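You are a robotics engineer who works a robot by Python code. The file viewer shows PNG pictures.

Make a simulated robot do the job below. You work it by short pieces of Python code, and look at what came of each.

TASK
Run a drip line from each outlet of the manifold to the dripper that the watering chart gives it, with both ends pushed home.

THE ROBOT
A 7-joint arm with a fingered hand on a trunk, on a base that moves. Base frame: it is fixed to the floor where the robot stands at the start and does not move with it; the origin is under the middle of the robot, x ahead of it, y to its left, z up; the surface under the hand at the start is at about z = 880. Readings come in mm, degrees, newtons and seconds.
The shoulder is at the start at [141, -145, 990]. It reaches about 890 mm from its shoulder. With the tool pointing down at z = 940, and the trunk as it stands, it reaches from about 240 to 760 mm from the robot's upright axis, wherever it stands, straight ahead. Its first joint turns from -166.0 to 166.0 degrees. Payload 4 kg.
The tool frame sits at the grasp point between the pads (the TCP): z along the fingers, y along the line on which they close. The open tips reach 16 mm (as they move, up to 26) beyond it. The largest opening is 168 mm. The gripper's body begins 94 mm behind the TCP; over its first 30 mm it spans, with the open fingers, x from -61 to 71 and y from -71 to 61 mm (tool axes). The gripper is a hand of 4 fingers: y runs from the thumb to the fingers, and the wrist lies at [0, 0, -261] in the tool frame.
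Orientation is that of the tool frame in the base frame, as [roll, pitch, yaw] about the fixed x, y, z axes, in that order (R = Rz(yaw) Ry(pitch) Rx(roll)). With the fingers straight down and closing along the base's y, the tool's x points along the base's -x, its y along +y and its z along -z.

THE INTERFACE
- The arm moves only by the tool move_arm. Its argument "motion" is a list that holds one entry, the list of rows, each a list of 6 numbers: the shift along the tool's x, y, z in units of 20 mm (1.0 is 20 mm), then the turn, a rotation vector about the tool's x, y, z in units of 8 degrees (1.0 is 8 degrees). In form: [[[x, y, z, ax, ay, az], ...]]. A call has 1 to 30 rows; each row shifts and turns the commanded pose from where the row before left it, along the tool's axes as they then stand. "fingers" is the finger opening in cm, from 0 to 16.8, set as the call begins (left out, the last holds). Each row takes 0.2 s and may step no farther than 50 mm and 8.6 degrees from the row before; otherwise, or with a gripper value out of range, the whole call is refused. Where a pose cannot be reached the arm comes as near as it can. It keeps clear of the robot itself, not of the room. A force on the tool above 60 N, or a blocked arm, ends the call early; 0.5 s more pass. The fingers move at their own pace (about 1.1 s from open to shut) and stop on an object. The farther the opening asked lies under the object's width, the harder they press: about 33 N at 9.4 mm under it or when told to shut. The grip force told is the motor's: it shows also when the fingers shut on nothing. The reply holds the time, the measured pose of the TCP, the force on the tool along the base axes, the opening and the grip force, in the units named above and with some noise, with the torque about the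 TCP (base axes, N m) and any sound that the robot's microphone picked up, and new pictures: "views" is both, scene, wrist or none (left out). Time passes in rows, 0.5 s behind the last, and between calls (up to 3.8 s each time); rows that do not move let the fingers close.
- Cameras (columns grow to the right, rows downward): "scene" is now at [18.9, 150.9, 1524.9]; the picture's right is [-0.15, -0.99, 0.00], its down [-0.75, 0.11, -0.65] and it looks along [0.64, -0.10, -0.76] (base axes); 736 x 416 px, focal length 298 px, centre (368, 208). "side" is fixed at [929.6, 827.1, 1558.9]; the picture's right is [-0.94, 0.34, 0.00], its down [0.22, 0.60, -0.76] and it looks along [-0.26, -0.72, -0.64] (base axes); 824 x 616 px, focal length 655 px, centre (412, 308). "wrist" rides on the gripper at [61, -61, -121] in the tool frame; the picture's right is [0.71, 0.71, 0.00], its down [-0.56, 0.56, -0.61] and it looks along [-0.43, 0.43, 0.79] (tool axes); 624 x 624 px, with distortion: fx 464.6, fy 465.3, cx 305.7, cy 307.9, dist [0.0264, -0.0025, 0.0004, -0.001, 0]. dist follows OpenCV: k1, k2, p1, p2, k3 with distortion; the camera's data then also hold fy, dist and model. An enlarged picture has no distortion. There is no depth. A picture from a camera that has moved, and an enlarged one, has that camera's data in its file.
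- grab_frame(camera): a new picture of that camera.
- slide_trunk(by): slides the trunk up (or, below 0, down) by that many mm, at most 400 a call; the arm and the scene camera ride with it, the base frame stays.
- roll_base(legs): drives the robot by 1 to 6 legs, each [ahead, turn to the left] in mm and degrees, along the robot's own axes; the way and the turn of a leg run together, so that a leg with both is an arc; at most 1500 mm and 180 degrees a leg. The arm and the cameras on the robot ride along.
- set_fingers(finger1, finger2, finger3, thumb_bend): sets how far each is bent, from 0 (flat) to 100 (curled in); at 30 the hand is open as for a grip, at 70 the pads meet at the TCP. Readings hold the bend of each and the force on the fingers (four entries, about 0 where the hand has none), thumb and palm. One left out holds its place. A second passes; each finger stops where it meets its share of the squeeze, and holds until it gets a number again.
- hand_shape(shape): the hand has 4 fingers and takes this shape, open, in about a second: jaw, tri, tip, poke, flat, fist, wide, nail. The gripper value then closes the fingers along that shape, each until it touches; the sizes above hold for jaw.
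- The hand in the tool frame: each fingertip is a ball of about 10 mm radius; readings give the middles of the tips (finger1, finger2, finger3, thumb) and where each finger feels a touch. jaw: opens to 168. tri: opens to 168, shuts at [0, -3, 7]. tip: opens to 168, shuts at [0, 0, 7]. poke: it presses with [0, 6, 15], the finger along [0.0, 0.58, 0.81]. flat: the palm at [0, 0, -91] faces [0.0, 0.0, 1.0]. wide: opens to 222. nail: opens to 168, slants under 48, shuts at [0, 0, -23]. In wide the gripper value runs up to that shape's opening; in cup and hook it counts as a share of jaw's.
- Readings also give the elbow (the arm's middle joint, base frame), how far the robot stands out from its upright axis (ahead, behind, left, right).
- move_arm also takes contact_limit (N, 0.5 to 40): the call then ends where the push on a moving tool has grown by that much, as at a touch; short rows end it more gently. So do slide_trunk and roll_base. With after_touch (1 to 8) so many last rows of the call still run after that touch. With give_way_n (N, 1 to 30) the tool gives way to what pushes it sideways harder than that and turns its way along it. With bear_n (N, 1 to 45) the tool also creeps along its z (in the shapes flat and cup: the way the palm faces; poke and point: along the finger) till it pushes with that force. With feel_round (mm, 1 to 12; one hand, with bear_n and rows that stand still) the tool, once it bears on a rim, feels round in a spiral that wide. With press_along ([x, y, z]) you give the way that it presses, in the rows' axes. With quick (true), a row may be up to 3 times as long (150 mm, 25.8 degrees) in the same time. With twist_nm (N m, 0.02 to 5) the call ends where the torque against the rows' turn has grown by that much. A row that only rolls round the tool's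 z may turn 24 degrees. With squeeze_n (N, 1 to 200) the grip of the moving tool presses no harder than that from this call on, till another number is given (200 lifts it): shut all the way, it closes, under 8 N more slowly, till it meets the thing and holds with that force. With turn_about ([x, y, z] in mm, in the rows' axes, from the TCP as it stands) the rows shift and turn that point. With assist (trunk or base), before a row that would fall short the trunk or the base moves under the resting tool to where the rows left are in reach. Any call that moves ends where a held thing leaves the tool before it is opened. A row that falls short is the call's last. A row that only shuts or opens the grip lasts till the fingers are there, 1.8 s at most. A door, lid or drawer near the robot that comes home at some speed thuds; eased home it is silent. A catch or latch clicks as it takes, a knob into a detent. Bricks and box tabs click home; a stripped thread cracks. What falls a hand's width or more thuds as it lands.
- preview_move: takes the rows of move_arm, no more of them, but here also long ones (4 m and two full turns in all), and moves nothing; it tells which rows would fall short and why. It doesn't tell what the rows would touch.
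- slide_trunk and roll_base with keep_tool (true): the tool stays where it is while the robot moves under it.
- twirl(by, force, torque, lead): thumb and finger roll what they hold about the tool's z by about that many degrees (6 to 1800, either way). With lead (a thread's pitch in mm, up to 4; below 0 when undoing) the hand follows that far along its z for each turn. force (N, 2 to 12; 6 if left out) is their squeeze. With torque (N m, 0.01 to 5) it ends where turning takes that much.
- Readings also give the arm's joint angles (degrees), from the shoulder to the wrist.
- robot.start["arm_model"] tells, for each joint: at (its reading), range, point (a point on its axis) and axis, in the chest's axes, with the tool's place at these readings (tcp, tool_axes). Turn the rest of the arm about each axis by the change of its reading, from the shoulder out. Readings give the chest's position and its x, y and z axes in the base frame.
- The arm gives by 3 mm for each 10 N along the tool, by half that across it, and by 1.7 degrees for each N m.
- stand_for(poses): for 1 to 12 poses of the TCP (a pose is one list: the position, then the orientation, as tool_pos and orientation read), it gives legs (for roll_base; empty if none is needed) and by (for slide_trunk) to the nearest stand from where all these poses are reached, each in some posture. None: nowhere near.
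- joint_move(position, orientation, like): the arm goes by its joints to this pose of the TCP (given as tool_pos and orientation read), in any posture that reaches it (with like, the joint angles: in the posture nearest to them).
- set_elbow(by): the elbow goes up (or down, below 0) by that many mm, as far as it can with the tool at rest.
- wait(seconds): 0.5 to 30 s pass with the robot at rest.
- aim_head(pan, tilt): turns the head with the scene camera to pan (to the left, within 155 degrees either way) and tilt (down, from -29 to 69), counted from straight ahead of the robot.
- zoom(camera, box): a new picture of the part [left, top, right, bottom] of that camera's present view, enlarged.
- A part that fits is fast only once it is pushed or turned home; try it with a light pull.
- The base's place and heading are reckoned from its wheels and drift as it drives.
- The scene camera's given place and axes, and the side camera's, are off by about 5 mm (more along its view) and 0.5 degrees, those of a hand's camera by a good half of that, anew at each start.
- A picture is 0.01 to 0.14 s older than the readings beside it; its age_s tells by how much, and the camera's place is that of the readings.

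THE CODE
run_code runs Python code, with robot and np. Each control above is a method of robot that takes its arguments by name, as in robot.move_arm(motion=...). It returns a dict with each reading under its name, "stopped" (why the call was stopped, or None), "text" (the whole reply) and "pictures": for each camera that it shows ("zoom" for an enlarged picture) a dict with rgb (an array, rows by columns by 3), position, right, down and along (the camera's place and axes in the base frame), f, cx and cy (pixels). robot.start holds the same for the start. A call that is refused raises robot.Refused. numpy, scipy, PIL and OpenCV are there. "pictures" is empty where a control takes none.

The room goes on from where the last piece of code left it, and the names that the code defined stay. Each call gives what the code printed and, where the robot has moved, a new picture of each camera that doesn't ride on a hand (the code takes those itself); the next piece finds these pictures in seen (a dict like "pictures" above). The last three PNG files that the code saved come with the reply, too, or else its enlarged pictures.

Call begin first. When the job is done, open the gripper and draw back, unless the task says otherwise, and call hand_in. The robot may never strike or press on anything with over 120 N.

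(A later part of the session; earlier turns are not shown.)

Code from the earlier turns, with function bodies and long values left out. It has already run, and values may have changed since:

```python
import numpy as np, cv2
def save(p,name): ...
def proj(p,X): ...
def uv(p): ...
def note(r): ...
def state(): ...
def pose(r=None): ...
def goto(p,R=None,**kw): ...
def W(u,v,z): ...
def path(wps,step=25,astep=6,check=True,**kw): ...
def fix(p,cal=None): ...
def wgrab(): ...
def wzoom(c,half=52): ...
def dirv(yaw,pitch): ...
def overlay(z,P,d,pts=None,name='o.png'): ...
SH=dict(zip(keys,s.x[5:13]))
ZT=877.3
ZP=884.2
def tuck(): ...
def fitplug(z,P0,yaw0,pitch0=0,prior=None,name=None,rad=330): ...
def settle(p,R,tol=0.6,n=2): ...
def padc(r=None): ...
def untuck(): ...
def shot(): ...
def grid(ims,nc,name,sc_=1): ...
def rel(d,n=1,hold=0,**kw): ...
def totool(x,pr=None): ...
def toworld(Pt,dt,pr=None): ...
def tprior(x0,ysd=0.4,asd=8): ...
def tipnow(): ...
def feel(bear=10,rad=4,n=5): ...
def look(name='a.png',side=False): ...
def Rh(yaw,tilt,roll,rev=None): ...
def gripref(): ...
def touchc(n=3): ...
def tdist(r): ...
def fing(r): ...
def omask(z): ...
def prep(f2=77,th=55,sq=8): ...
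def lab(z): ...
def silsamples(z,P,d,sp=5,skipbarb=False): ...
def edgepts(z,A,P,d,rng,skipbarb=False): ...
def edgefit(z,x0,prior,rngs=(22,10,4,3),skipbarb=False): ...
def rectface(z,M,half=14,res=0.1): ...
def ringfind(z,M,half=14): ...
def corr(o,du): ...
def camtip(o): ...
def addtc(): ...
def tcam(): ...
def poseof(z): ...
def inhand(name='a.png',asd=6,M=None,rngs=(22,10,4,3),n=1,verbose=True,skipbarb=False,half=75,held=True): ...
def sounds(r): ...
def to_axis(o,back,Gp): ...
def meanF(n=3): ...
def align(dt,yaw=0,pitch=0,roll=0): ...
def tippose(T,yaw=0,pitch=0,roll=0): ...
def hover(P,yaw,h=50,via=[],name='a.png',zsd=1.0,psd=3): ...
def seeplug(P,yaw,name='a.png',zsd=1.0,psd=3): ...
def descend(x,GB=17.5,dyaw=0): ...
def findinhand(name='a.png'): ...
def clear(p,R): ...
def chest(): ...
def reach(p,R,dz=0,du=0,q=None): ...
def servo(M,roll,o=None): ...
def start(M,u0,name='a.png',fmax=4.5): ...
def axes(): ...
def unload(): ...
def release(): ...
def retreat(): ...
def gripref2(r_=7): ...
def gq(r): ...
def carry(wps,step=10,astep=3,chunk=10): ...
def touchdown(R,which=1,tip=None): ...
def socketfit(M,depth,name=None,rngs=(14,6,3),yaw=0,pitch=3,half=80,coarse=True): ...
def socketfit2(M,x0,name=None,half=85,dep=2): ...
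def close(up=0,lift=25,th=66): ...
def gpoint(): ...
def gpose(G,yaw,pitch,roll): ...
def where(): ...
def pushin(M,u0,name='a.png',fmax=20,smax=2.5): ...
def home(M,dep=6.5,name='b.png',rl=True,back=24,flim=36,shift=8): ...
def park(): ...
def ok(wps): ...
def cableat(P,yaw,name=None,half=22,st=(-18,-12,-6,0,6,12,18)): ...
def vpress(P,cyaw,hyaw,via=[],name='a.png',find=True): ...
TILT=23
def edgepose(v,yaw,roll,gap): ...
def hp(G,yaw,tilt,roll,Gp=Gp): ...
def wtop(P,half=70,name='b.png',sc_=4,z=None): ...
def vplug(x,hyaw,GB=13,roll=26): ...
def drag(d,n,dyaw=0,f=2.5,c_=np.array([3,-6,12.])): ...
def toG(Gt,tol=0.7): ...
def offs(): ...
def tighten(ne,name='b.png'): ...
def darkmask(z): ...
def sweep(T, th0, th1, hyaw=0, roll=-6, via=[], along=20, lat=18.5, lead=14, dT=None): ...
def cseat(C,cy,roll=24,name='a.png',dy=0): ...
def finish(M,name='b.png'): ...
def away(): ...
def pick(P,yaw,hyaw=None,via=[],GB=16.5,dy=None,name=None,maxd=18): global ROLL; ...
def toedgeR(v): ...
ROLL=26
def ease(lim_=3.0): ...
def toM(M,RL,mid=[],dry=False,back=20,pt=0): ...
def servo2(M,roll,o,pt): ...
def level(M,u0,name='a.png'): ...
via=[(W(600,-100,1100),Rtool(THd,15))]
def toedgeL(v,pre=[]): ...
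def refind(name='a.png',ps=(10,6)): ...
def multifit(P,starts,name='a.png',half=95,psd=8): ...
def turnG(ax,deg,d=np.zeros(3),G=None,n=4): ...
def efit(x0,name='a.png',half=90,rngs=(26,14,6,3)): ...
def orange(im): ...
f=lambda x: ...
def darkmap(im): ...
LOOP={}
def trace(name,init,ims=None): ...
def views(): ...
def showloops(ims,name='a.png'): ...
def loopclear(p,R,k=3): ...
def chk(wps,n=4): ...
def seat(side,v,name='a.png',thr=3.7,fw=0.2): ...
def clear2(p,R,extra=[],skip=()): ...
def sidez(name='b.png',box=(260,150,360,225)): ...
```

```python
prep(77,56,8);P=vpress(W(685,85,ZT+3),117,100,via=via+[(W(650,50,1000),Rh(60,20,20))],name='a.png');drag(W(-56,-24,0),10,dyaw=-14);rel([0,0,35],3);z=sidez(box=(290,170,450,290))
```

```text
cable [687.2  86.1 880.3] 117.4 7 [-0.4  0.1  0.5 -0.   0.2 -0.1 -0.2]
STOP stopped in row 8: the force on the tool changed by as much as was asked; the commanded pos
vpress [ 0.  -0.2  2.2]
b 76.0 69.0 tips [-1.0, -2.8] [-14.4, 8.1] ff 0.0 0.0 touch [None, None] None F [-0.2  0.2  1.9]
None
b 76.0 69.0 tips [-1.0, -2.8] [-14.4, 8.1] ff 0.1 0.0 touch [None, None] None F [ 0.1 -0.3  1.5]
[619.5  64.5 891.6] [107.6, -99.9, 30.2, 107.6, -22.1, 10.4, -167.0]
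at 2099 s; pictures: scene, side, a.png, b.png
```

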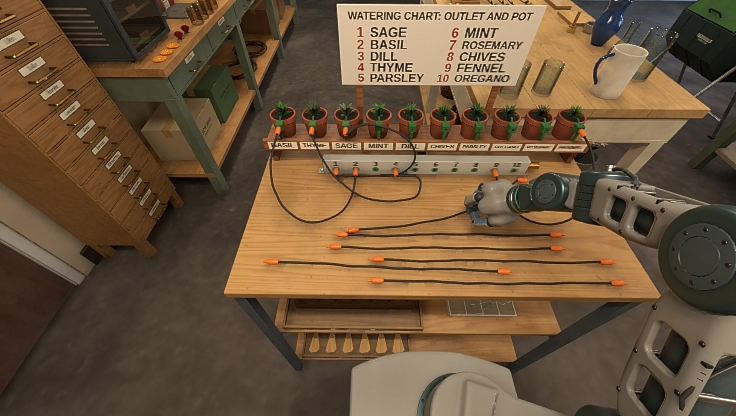

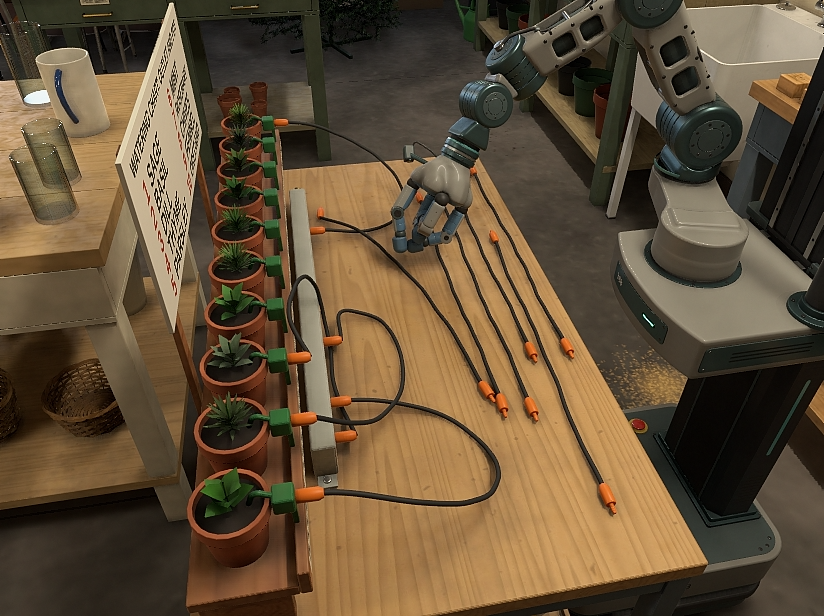

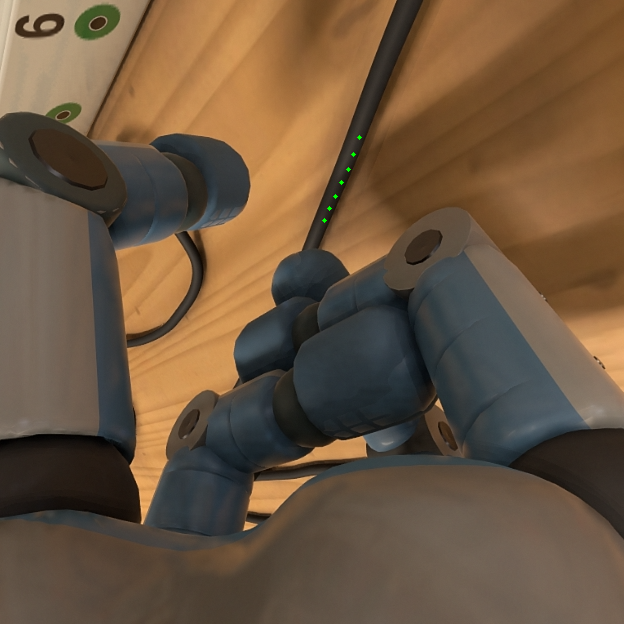

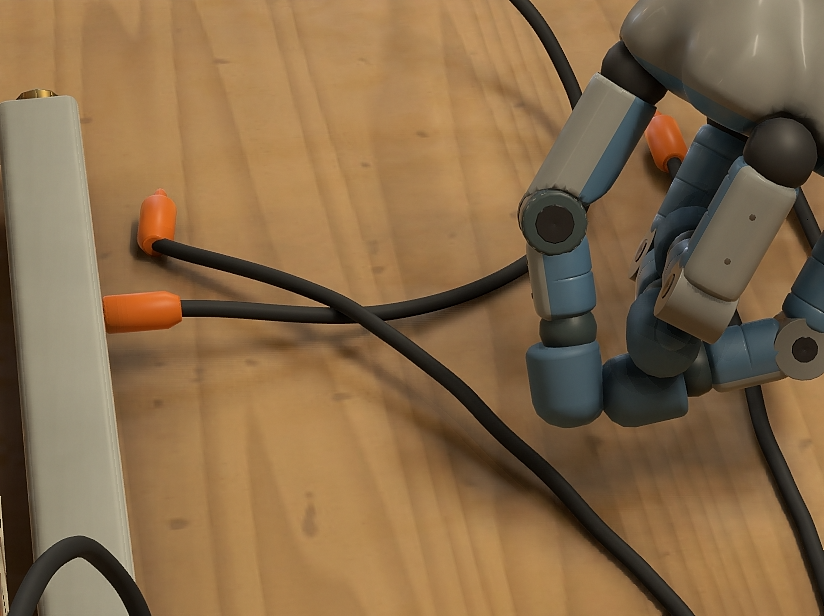

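```python
rel([0,0,30],2);park();z=look('a.png');ims=views()
C=trace('L5',[(578,360,884),(605,270,880),(620,170,880),(635,70,880),(660,0,887),(690,-55,898),(735,-88,895),(765,-104,887)],ims)
trace('c9',[(757,-49,902),(720,-49,895),(650,-55,882),(590,-120,882),(590,-200,895),(660,-270,960),(750,-275,1010),(801,-266,1017)],ims)
showloops(ims,'b.png');print(np.round([uv(a) for a in C[40::2]]))
```

```text
L5 len 536 [(578, 360, 884), (557, 259, 880), (592, 185, 879), (618, 125, 880), (633, 74, 882), (651, 34, 885), (668, 2, 888), (684, -23, 892), (700, -50, 895), (724, -80, 894)]
c9 len 523 [(757, -48, 902), (702, -50, 890), (658, -65, 882), (624, -91, 879), (602, -125, 881), (593, -164, 890), (600, -203, 907), (625, -237, 931), (672, -258, 963), (739, -262, 999)]
[[ 651.   35.  886.]
 [ 656.   26.  886.]
 [ 660.   18.  887.]
 [ 665.   10.  888.]
 [ 669.    3.  889.]
 [ 673.   -4.  890.]
 [ 677.  -11.  891.]
 [ 681.  -18.  892.]
 [ 685.  -24.  892.]
 [ 689.  -30.  893.]
 [ 693.  -37.  894.]
 [ 697.  -44.  895.]
 [ 701.  -51.  895.]
 [ 705.  -58.  895.]
 [ 711.  -65.  896.]
 [ 717.  -73.  895.]
 [ 724.  -80.  895.]
 [ 733.  -88.  893.]
 [ 744.  -95.  891.]
 [ 757. -101.  889.]]
at 2107 s; pictures: scene, side, a.png, b.png
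```

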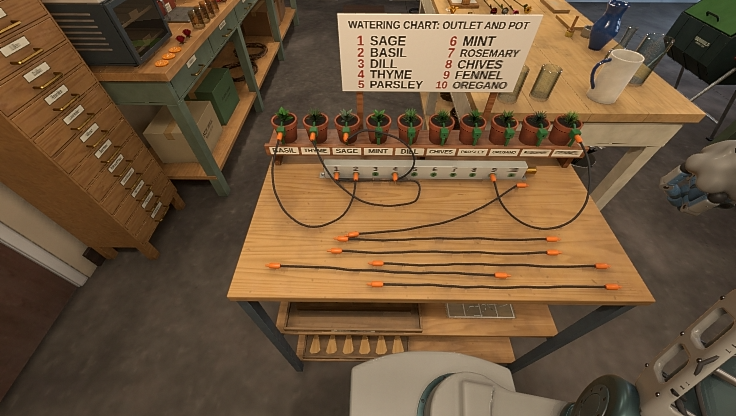

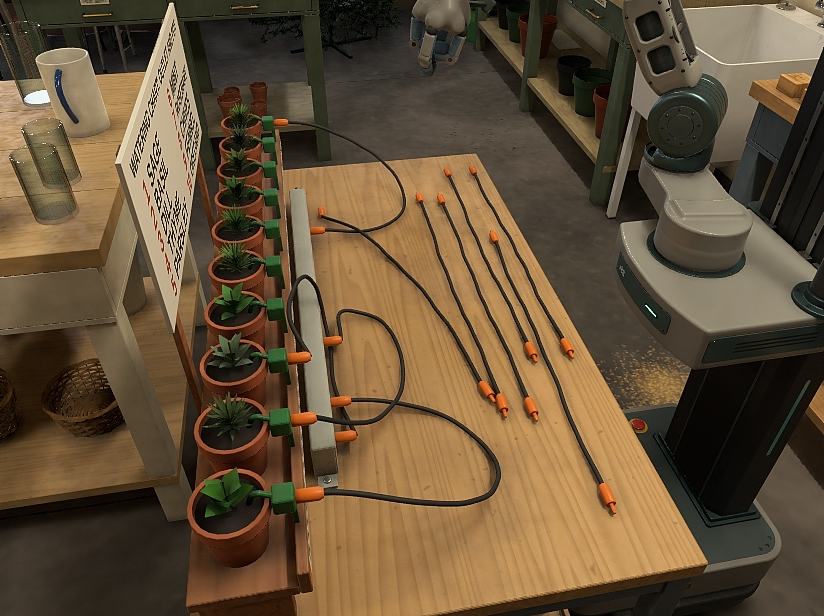

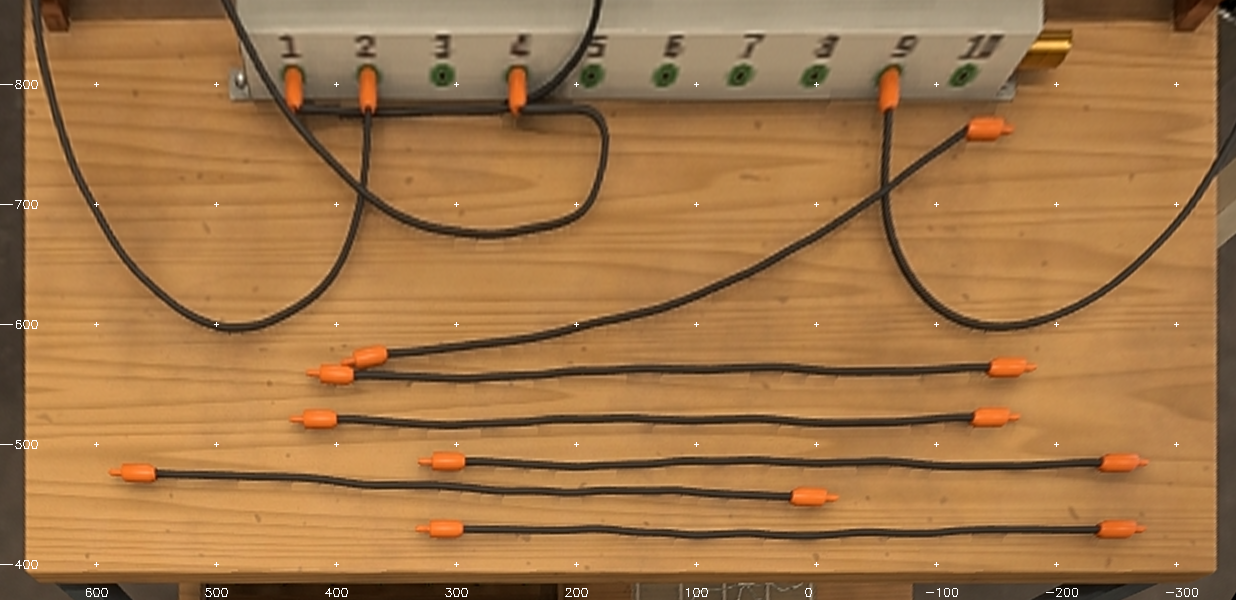

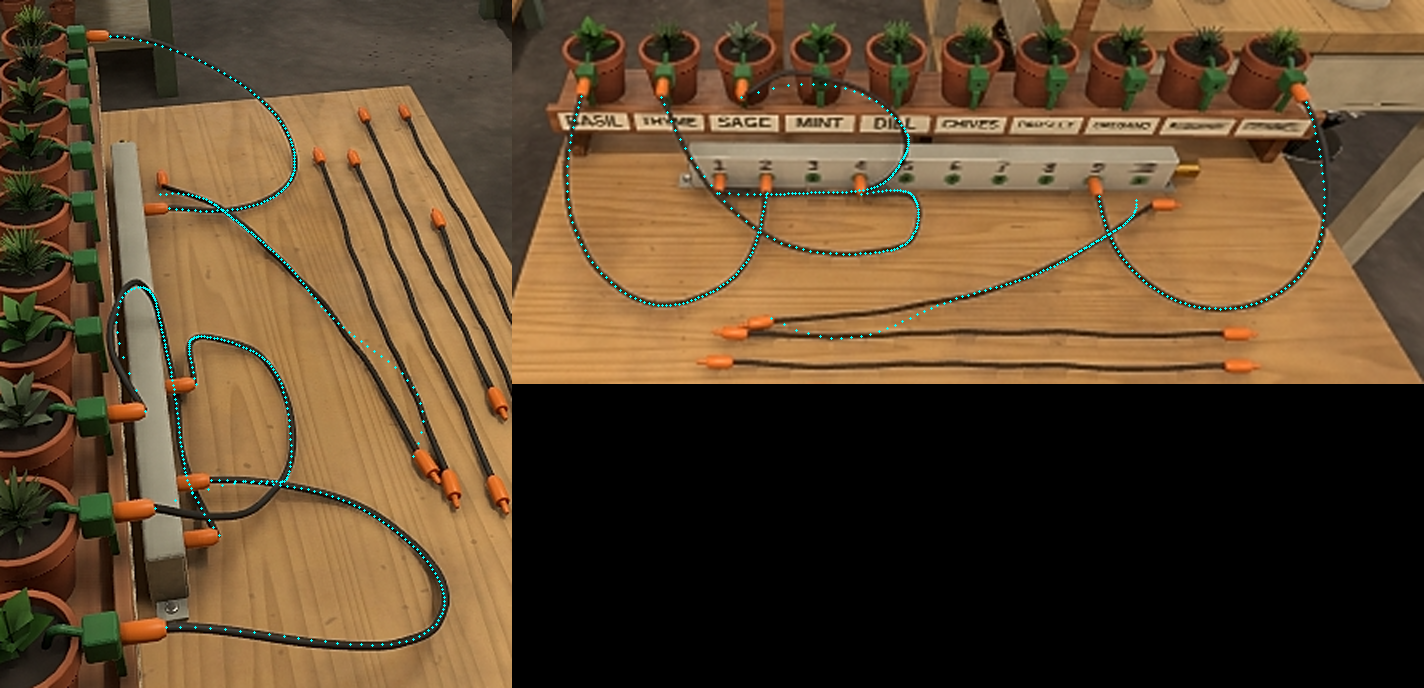

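```python
LOOP.pop('L5');prep(78,58,8)
R=Rh(-55,TILT,ROLL);P=W(683,-21,892);GT=np.array([0,-16,1.5])
p_=P-R@GT;print(clear(p_,R),loopclear(p_,R,1),ok(via+[(p_+[0,0,45],R),(p_,R)]))
path(via+[(p_+[0,0,45],R)]);state();P2,cy=cableat(P,-58,'a.png',half=14,st=(-12,-8,-4,0,4,8,12))
```

```text
(9.4, (0, 46, -38), 'table') [(15, 'c9', (0, -24, 11))] OK
cable [680.8 -22.4 892. ] -60.2 7 [-0.1  0.   0.2  0.1 -0.  -0.1  0. ]
at 2115 s; pictures: scene, side, a.png
```

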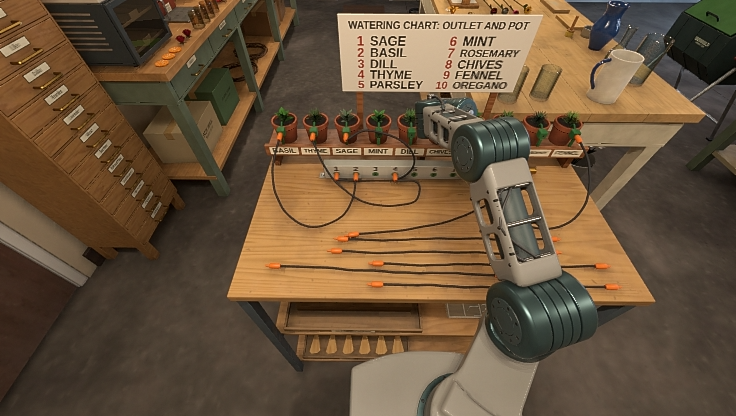

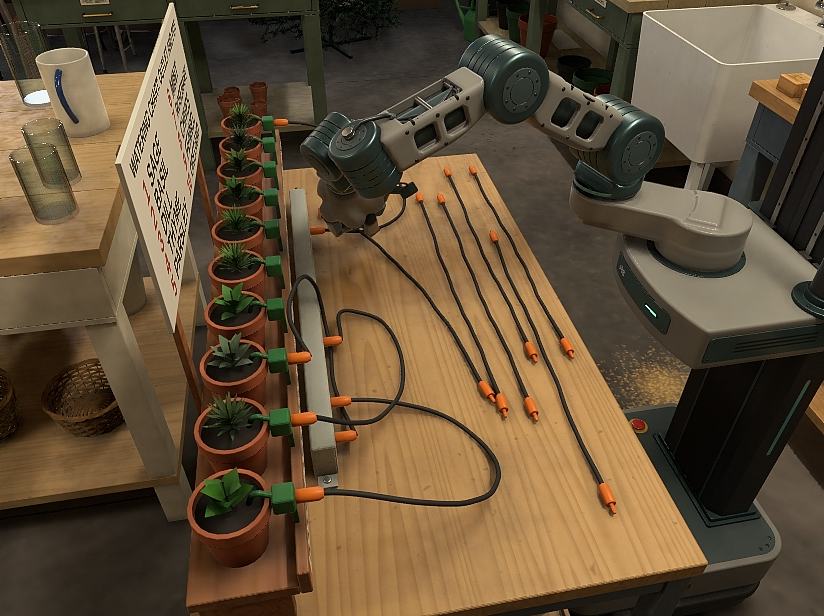

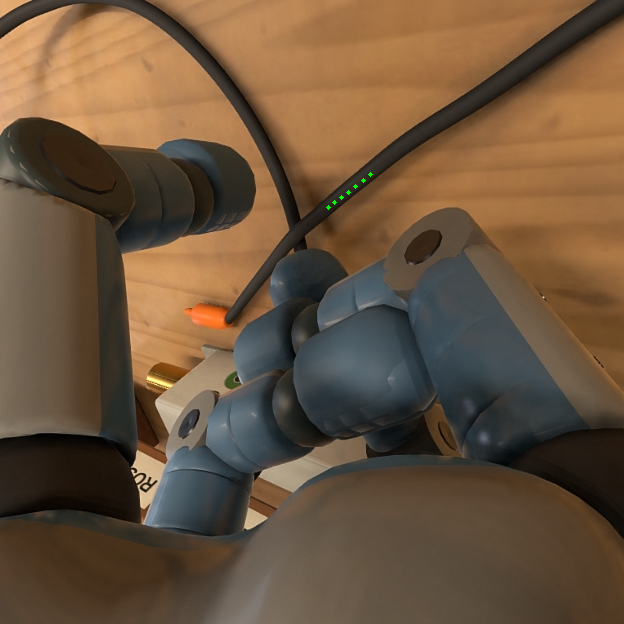

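```python
p_=P2-R@np.array([0,-19,3]);goto(p_+[0,0,18],R);state();settle(p_+[0,0,18],R,tol=1.5,n=1)
r=rel([0,0,-20],14,contact_limit=2.2);print(uv(pose()[0]-p_));fing(r);r=rel([0,0,1.5],1,hold=1)
r=note(robot.set_fingers(thumb_bend=71));fing(r);r=state();fing(r);r=state();fing(r)
w=wgrab();z=wzoom(proj(fix(w),pose()[0]+pose()[1]@np.array([0,-13,4])),90);save(z['rgb'],'a.png')
```

```text
STOP stopped in row 14: the force on the tool changed by as much as was asked; the commanded po
[ 0.8  0.3 -2.4]
b 77.0 57.0 tips [-3.2, -5.0] [-37.5, 6.5] ff 0.8 0.1 touch [[1.3, 3.6, -8.8], None] None F [0.  0.4 0.4]
b 77.0 64.0 tips [-3.2, -5.0] [-29.9, 11.2] ff 0.1 4.6 touch [None, [6.6, -32.3, 22.5]] None F [-0.5 -0.7  4.9]
b 77.0 66.0 tips [-3.2, -5.0] [-27.3, 12.0] ff 0.0 7.1 touch [None, [5.2, -31.7, 22.8]] None F [-1.6  0.9  7. ]
b 77.0 66.0 tips [-3.2, -5.0] [-27.3, 12.0] ff 0.0 7.7 touch [None, [6.1, -30.0, 22.4]] None F [-1.3  0.4  7.5]
at 2123 s; pictures: scene, side, a.png
```

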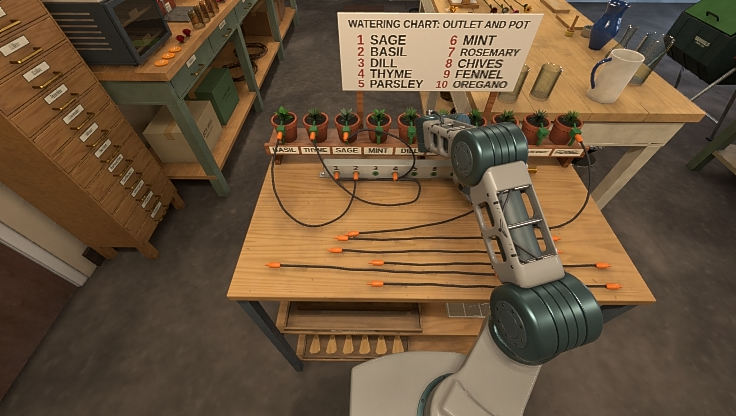

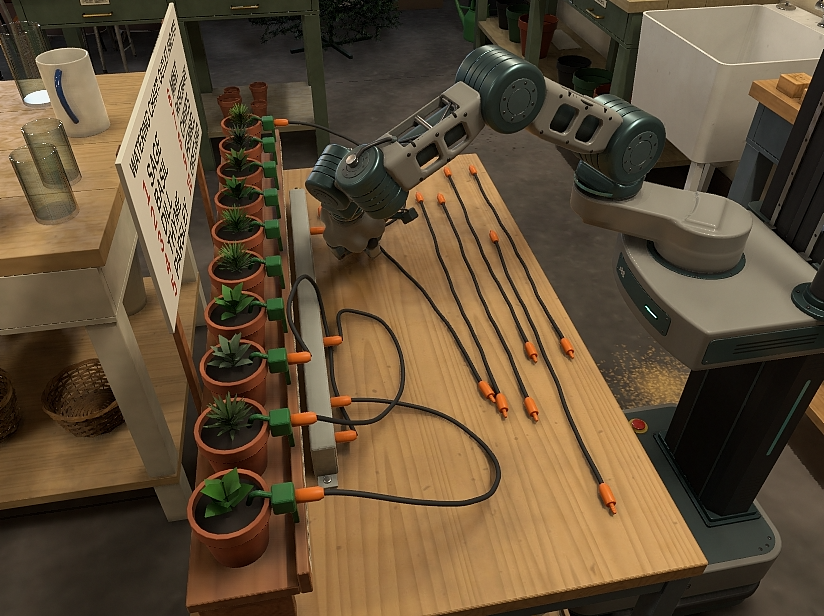

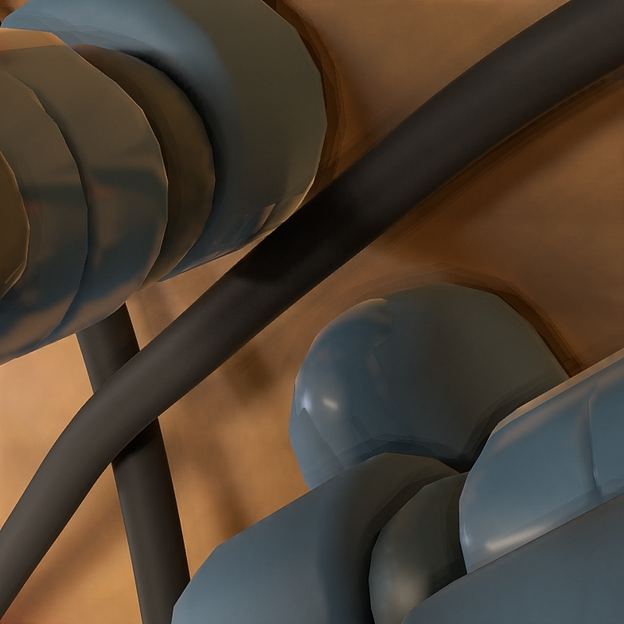

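```python
r=rel([0,0,2.5],2,hold=3);fing(r);r=rel([0,0,1.5],1,hold=3);fing(r);r=note(robot.set_fingers(thumb_bend=71));fing(r);where()
w=wgrab();z=wzoom(proj(fix(w),pose()[0]+pose()[1]@np.array([0,-13,4])),90);save(z['rgb'],'a.png')
```

```text
b 77.0 67.0 tips [-3.2, -5.0] [-25.4, 12.2] ff 0.0 4.1 touch [None, [6.3, -27.9, 22.9]] None F [-1.2 -0.9  4.6]
b 77.0 68.0 tips [-3.4, -4.8] [-22.0, 11.9] ff 0.0 1.8 touch [None, [6.0, -24.5, 22.4]] None F [-1.1 -0.4  1.1]
b 77.0 68.0 tips [-3.9, -4.7] [-19.5, 10.2] ff 0.0 3.6 touch [None, [5.9, -19.8, 21.0]] None F [-0.3 -0.6  3.2]
  f2 [694.2 -12.  897. ] th [678.8 -25.9 891. ] G [691.5 -19.3 887.4] [ 0.  -5.   7.6]
at 2127 s; pictures: scene, side, a.png
```

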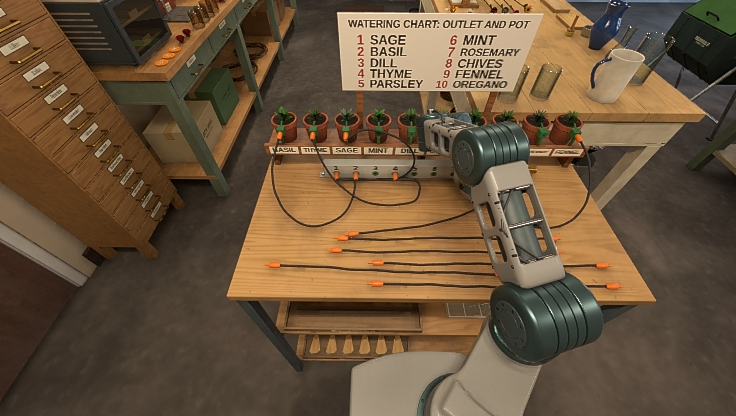

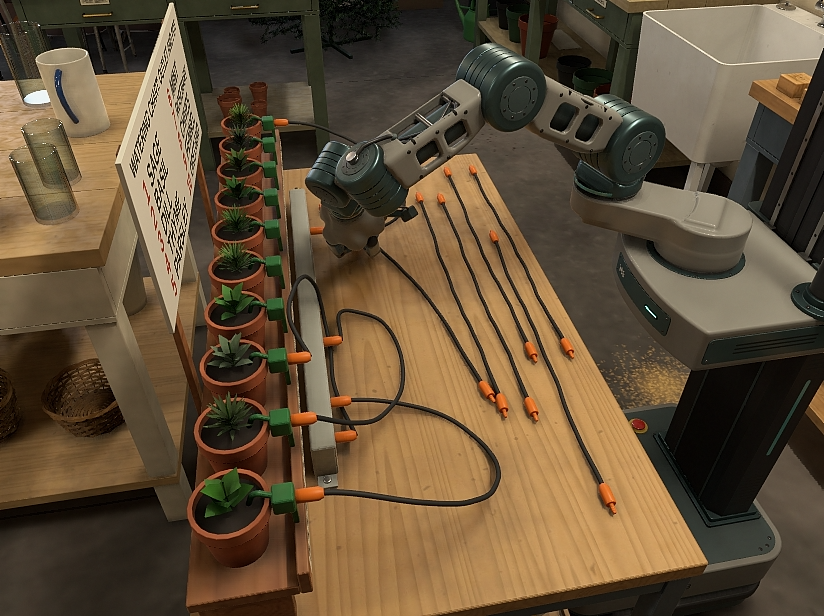

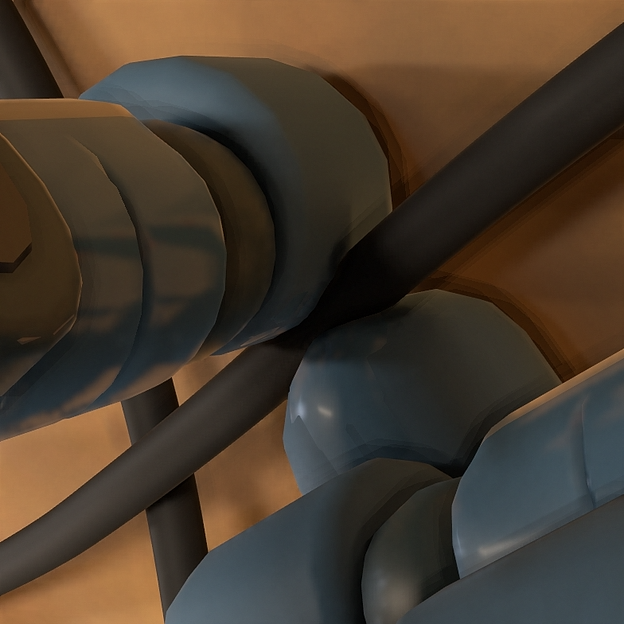

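```python
r=rel([0,0,1.5],1,hold=3);fing(r);r=note(robot.set_fingers(thumb_bend=73));fing(r);r=rel([0,0,2],1,hold=3);fing(r);r=rel([0,0,20],5,hold=1);fing(r)
w=wgrab();z=wzoom(proj(fix(w),pose()[0]+pose()[1]@np.array([0,-13,4])),140);save(z['rgb'],'a.png')
```

```text
b 77.0 68.0 tips [-3.9, -4.7] [-18.4, 10.3] ff 0.1 0.5 touch [None, [6.0, -20.2, 20.8]] None F [-0.4  0.4  0.7]
b 77.0 68.0 tips [-3.9, -4.7] [-18.4, 10.3] ff 0.0 0.5 touch [None, [6.5, -19.5, 21.4]] None F [0.6 0.9 0.8]
b 77.0 68.0 tips [-3.9, -4.7] [-18.4, 10.3] ff 0.0 0.0 touch [None, None] None F [-0.3 -0.1 -1. ]
b 77.0 68.0 tips [-3.9, -4.7] [-18.4, 10.3] ff 0.0 0.0 touch [None, None] None F [-0.4  0.6  0. ]
at 2131 s; pictures: scene, side, a.png
```

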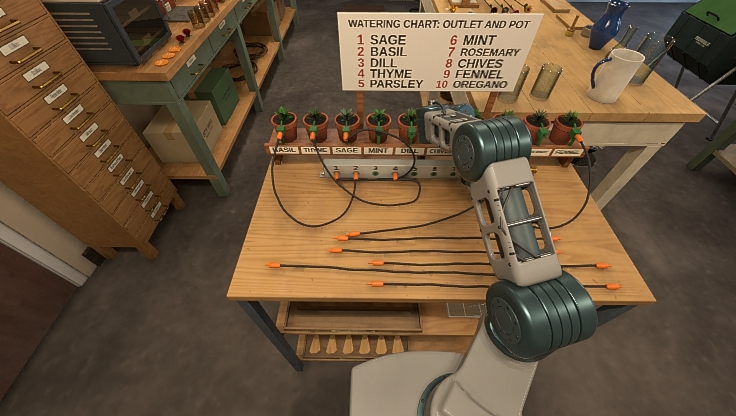

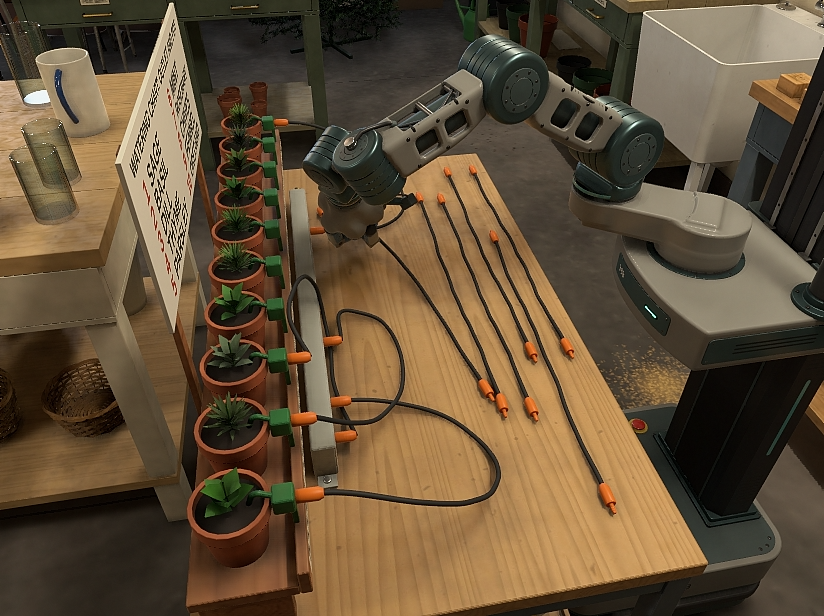

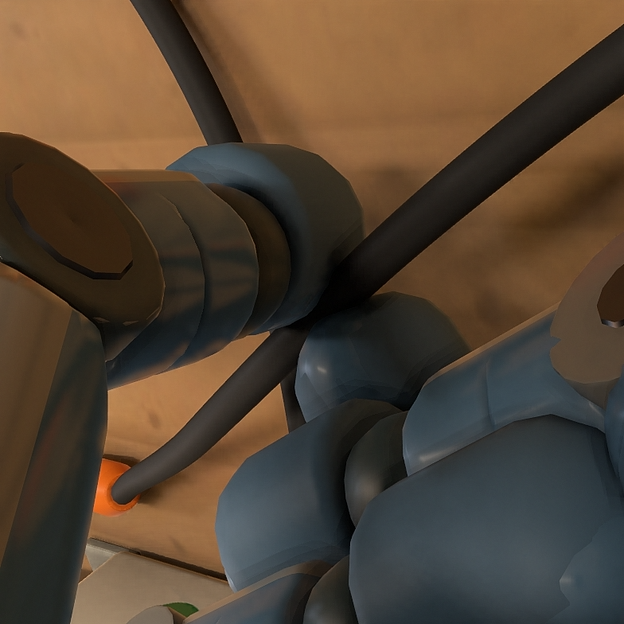

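```python
GT=np.array([0,-11,3]);
def tp(u,v,z,yw,tl=TILT,rl=ROLL): R=Rh(yw,tl,rl);return W(u,v,z)-R@GT,R
wps=[tp(680,-16,950,-56,27),tp(640,-20,950,-72,27)]
if chk(wps): path(wps,step=8,astep=3)
state();z=sidez(box=(290,140,490,290))
```

```text
((30.6, (0, 46, -38), 'manifold'), (33, 'c9', (0, -24, 11)))
    ((48.5, (0, 46, -38), 'manifold'), (60, 'c9', (0, -24, 11)))
OK
at 2134 s; pictures: scene, side, b.png
```

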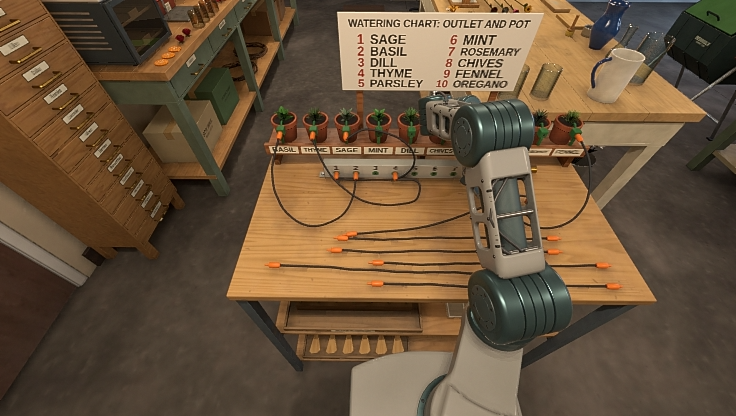

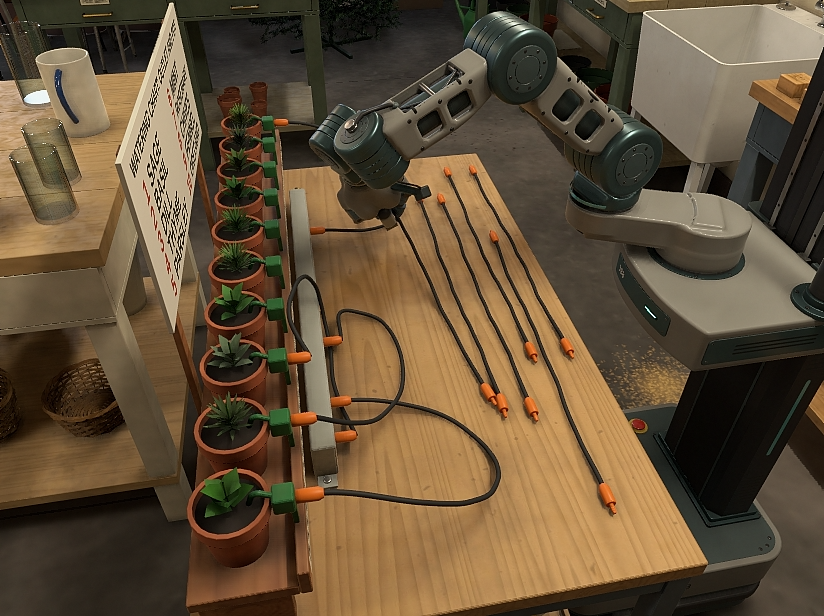

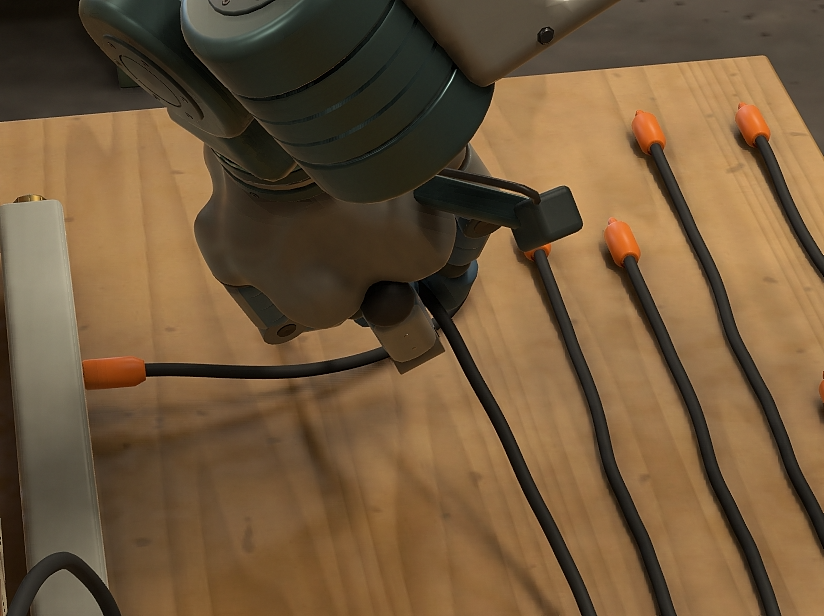

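```python
w=wgrab();save(w['rgb'],'a.png');wf=fix(w)
for q in [(680,-140,890),(660,-140,890),(640,-140,890),(660,-140,920)]: print(q,proj(wf,W(*q)))
```

```text
(680, -140, 890) [251.3 309.7]
(660, -140, 890) [235.  281.1]
(640, -140, 890) [218.  251.4]
(660, -140, 920) [197.6 307.9]
at 2134 s; pictures: a.png
```

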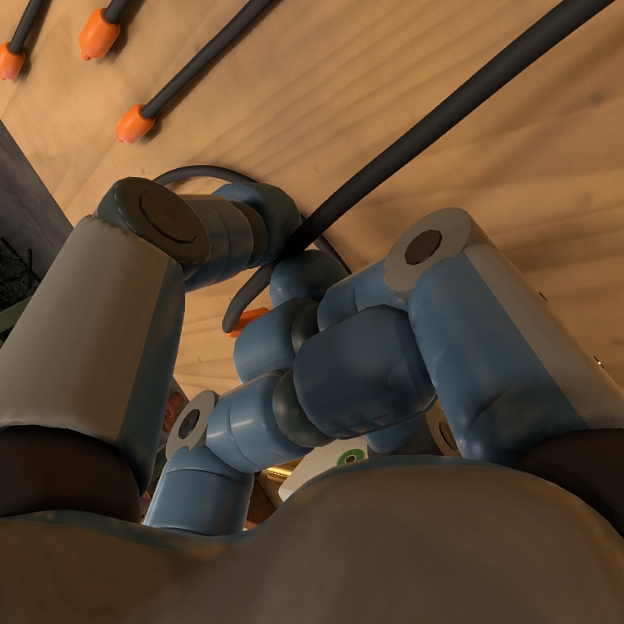

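```python
wps=[tp(634,-50,950,-72,27),tp(630,-45,928,-72,25),tp(622,-14,902,-72,23),tp(620,-6,897,-72,23)]
if chk(wps): path(wps,step=6,astep=3)
r=note(robot.set_fingers(thumb_bend=56));rel(W(0,0,12),3);rel(W(0,0,40),3);state();wtop(W(660,-130,ZT),half=90,name='b.png',sc_=3)
```

```text
((70.2, (0, 46, -38), 'table'), (58, 'c9', (0, 20, -20)))
    ((48.5, (0, 46, -38), 'table'), (42, 'c9', (0, 20, -20)))
    ((22.6, (0, 46, -38), 'table'), (41, 'c9', (0, 20, -20)))
    ((17.6, (0, 46, -38), 'table'), (52, 'c9', (0, 20, -20)))
OK
at 2142 s; pictures: scene, side, b.png
```

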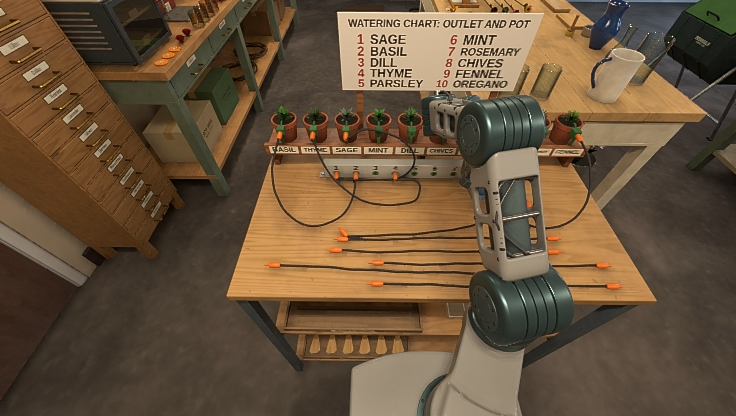

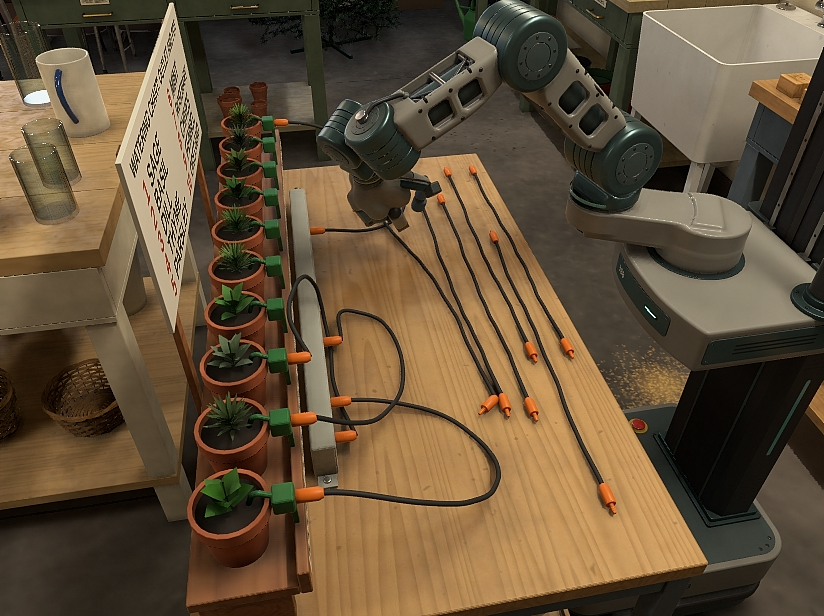

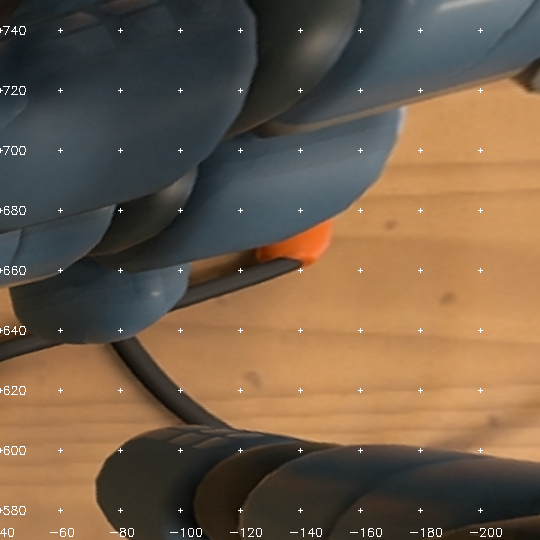

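```python
note(robot.set_fingers(thumb_bend=50));R=Rh(0,20,-6)
path([(W(630,-50,975),Rh(-35,20,10)),(W(670,-95,950),R)]);state()
wtop(W(670,-130,ZT),half=70,name='a.png')
```

```text
at 2147 s; pictures: scene, side, a.png
```

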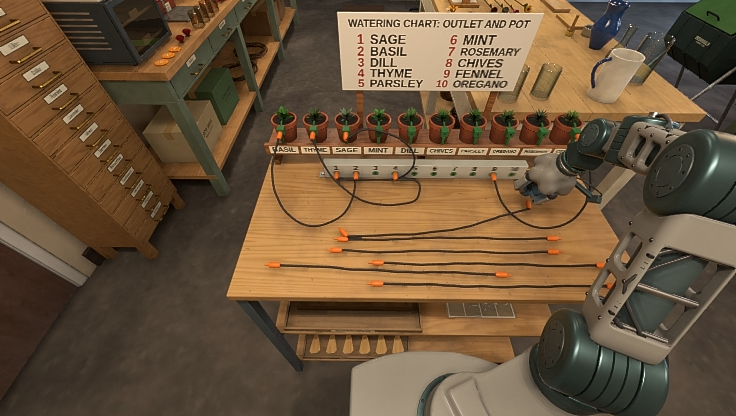

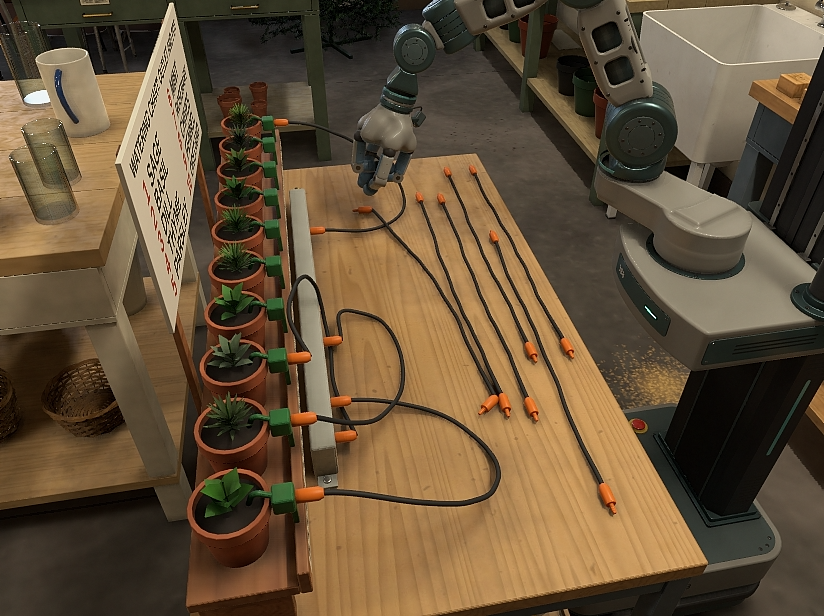

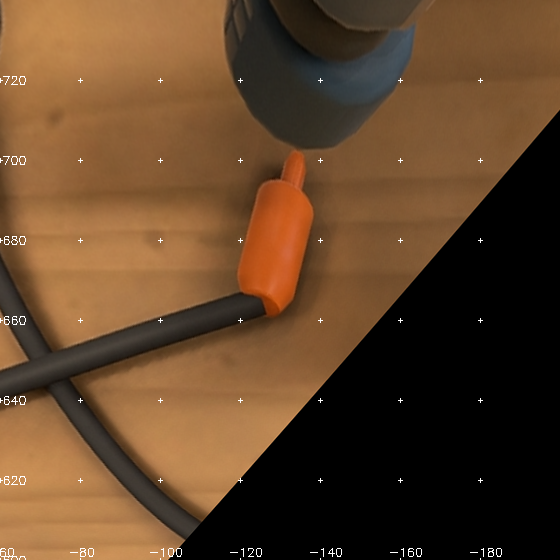

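```python
x=seeplug(W(678,-128,ZP),-12,None);T=x[:3]-SH['L']*dirv(*x[3:]);print(uv(T))
sweep(T,x[3],-66,hyaw=0,along=22,lead=8,lat=19)
state();wtop(W(670,-130,ZT),half=70,name='a.png')
```

```text
plug [ 686.9 -132.3  884.1] [-12.4  -4.1] q 0.94 169 169 j [67.3, -43.5, 21.5, 102.6, -17.3, 38.4, -101.7]
[ 660.7 -126.5  886.1]
STOP stopped in row 10: the force on the tool changed by as much as was asked; the commanded po
sweep dz 3.0 [0.1, 0.0, 0.1, 0.1, 0.1, 0.0]
at 2157 s; pictures: scene, side, a.png
```

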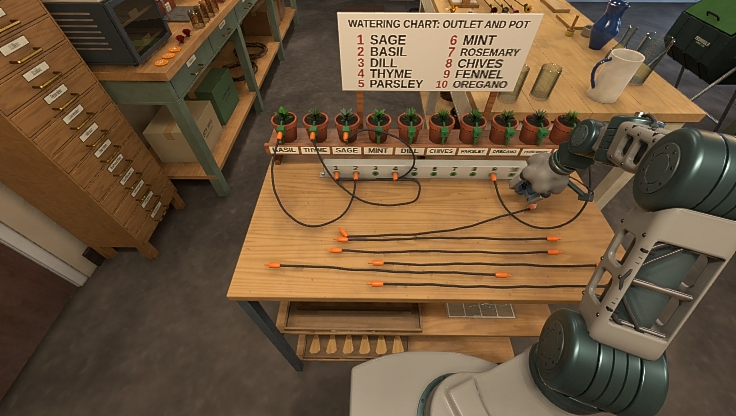

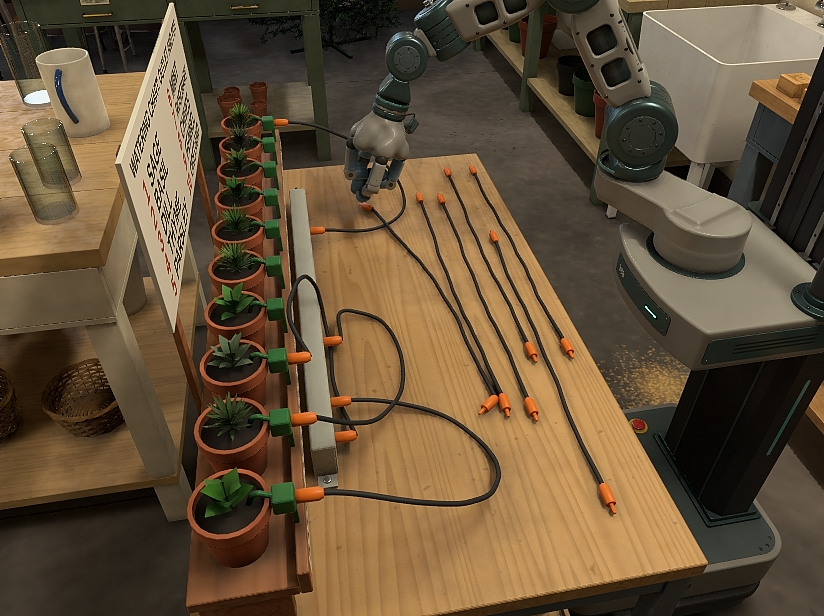

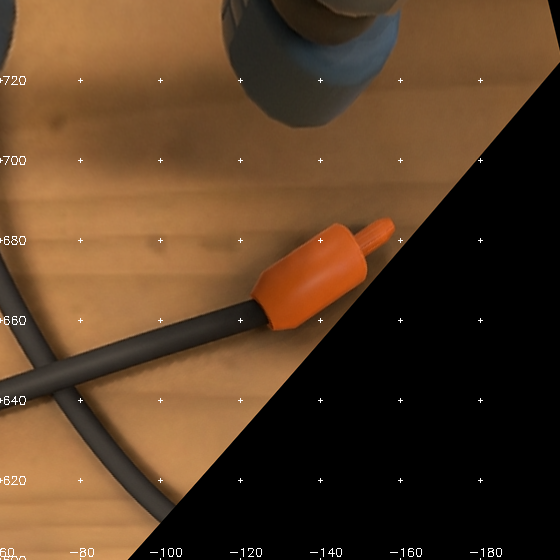

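```python
prep(78,56,8);o=pick(W(668,-138,ZP),-57,-58,via=[(W(655,-115,960),Rh(-30,22,12))],name='a.png',GB=17.5)
```

```text
plug [ 674.9 -149.1  883.7] [-52.5  -5.6] q 0.79 143 143 j [32.3, -32.5, 43.9, 79.4, 60.6, 52.6, -77.7]
dy -6 (29.2, (0, 43, -112), 'manifold') OK
STOP stopped in row 13: the force on the tool changed by as much as was asked; the commanded po
err [ 1.9 -1.2  5.2] [0.0, 1.2, 0.0, 0.1, 0.0, 0.0]
b 78.0 56.0 tips [-3.7, -5.0] [-38.6, 7.2] ff 1.2 0.0 touch [[2.4, 3.5, -7.6], None] None F [-0.6 -0.2  1.4]
b 77.0 63.0 tips [-3.7, -5.0] [-28.5, 10.9] ff 2.3 8.1 touch [[-2.4, -7.9, -1.7], [5.2, -28.8, 17.2]] 29.2 F [-1.9 -1.3  6.3]
b 77.0 64.0 tips [-3.0, -3.1] [-27.4, 9.4] ff 6.9 6.3 touch [[-1.2, -8.1, 1.6], [0.5, -19.7, 7.0]] 12.9 F [0.3 0.1 0.7]
gq [-5.1  4.7]
inhand tip [-24.5  -8.   18.4] yaw,pitch [-58.   -0.8] GB 16.3 G-c [1.8 0.9 4. ] n 91 91
  f2 [ 676.5 -128.3  912.9] th [ 653.1 -142.6  912.3] G [ 666.  -138.   907.1] [  0.  -12.8   8.8]
offs 6.1
at 2174 s; pictures: scene, side, a.png
```

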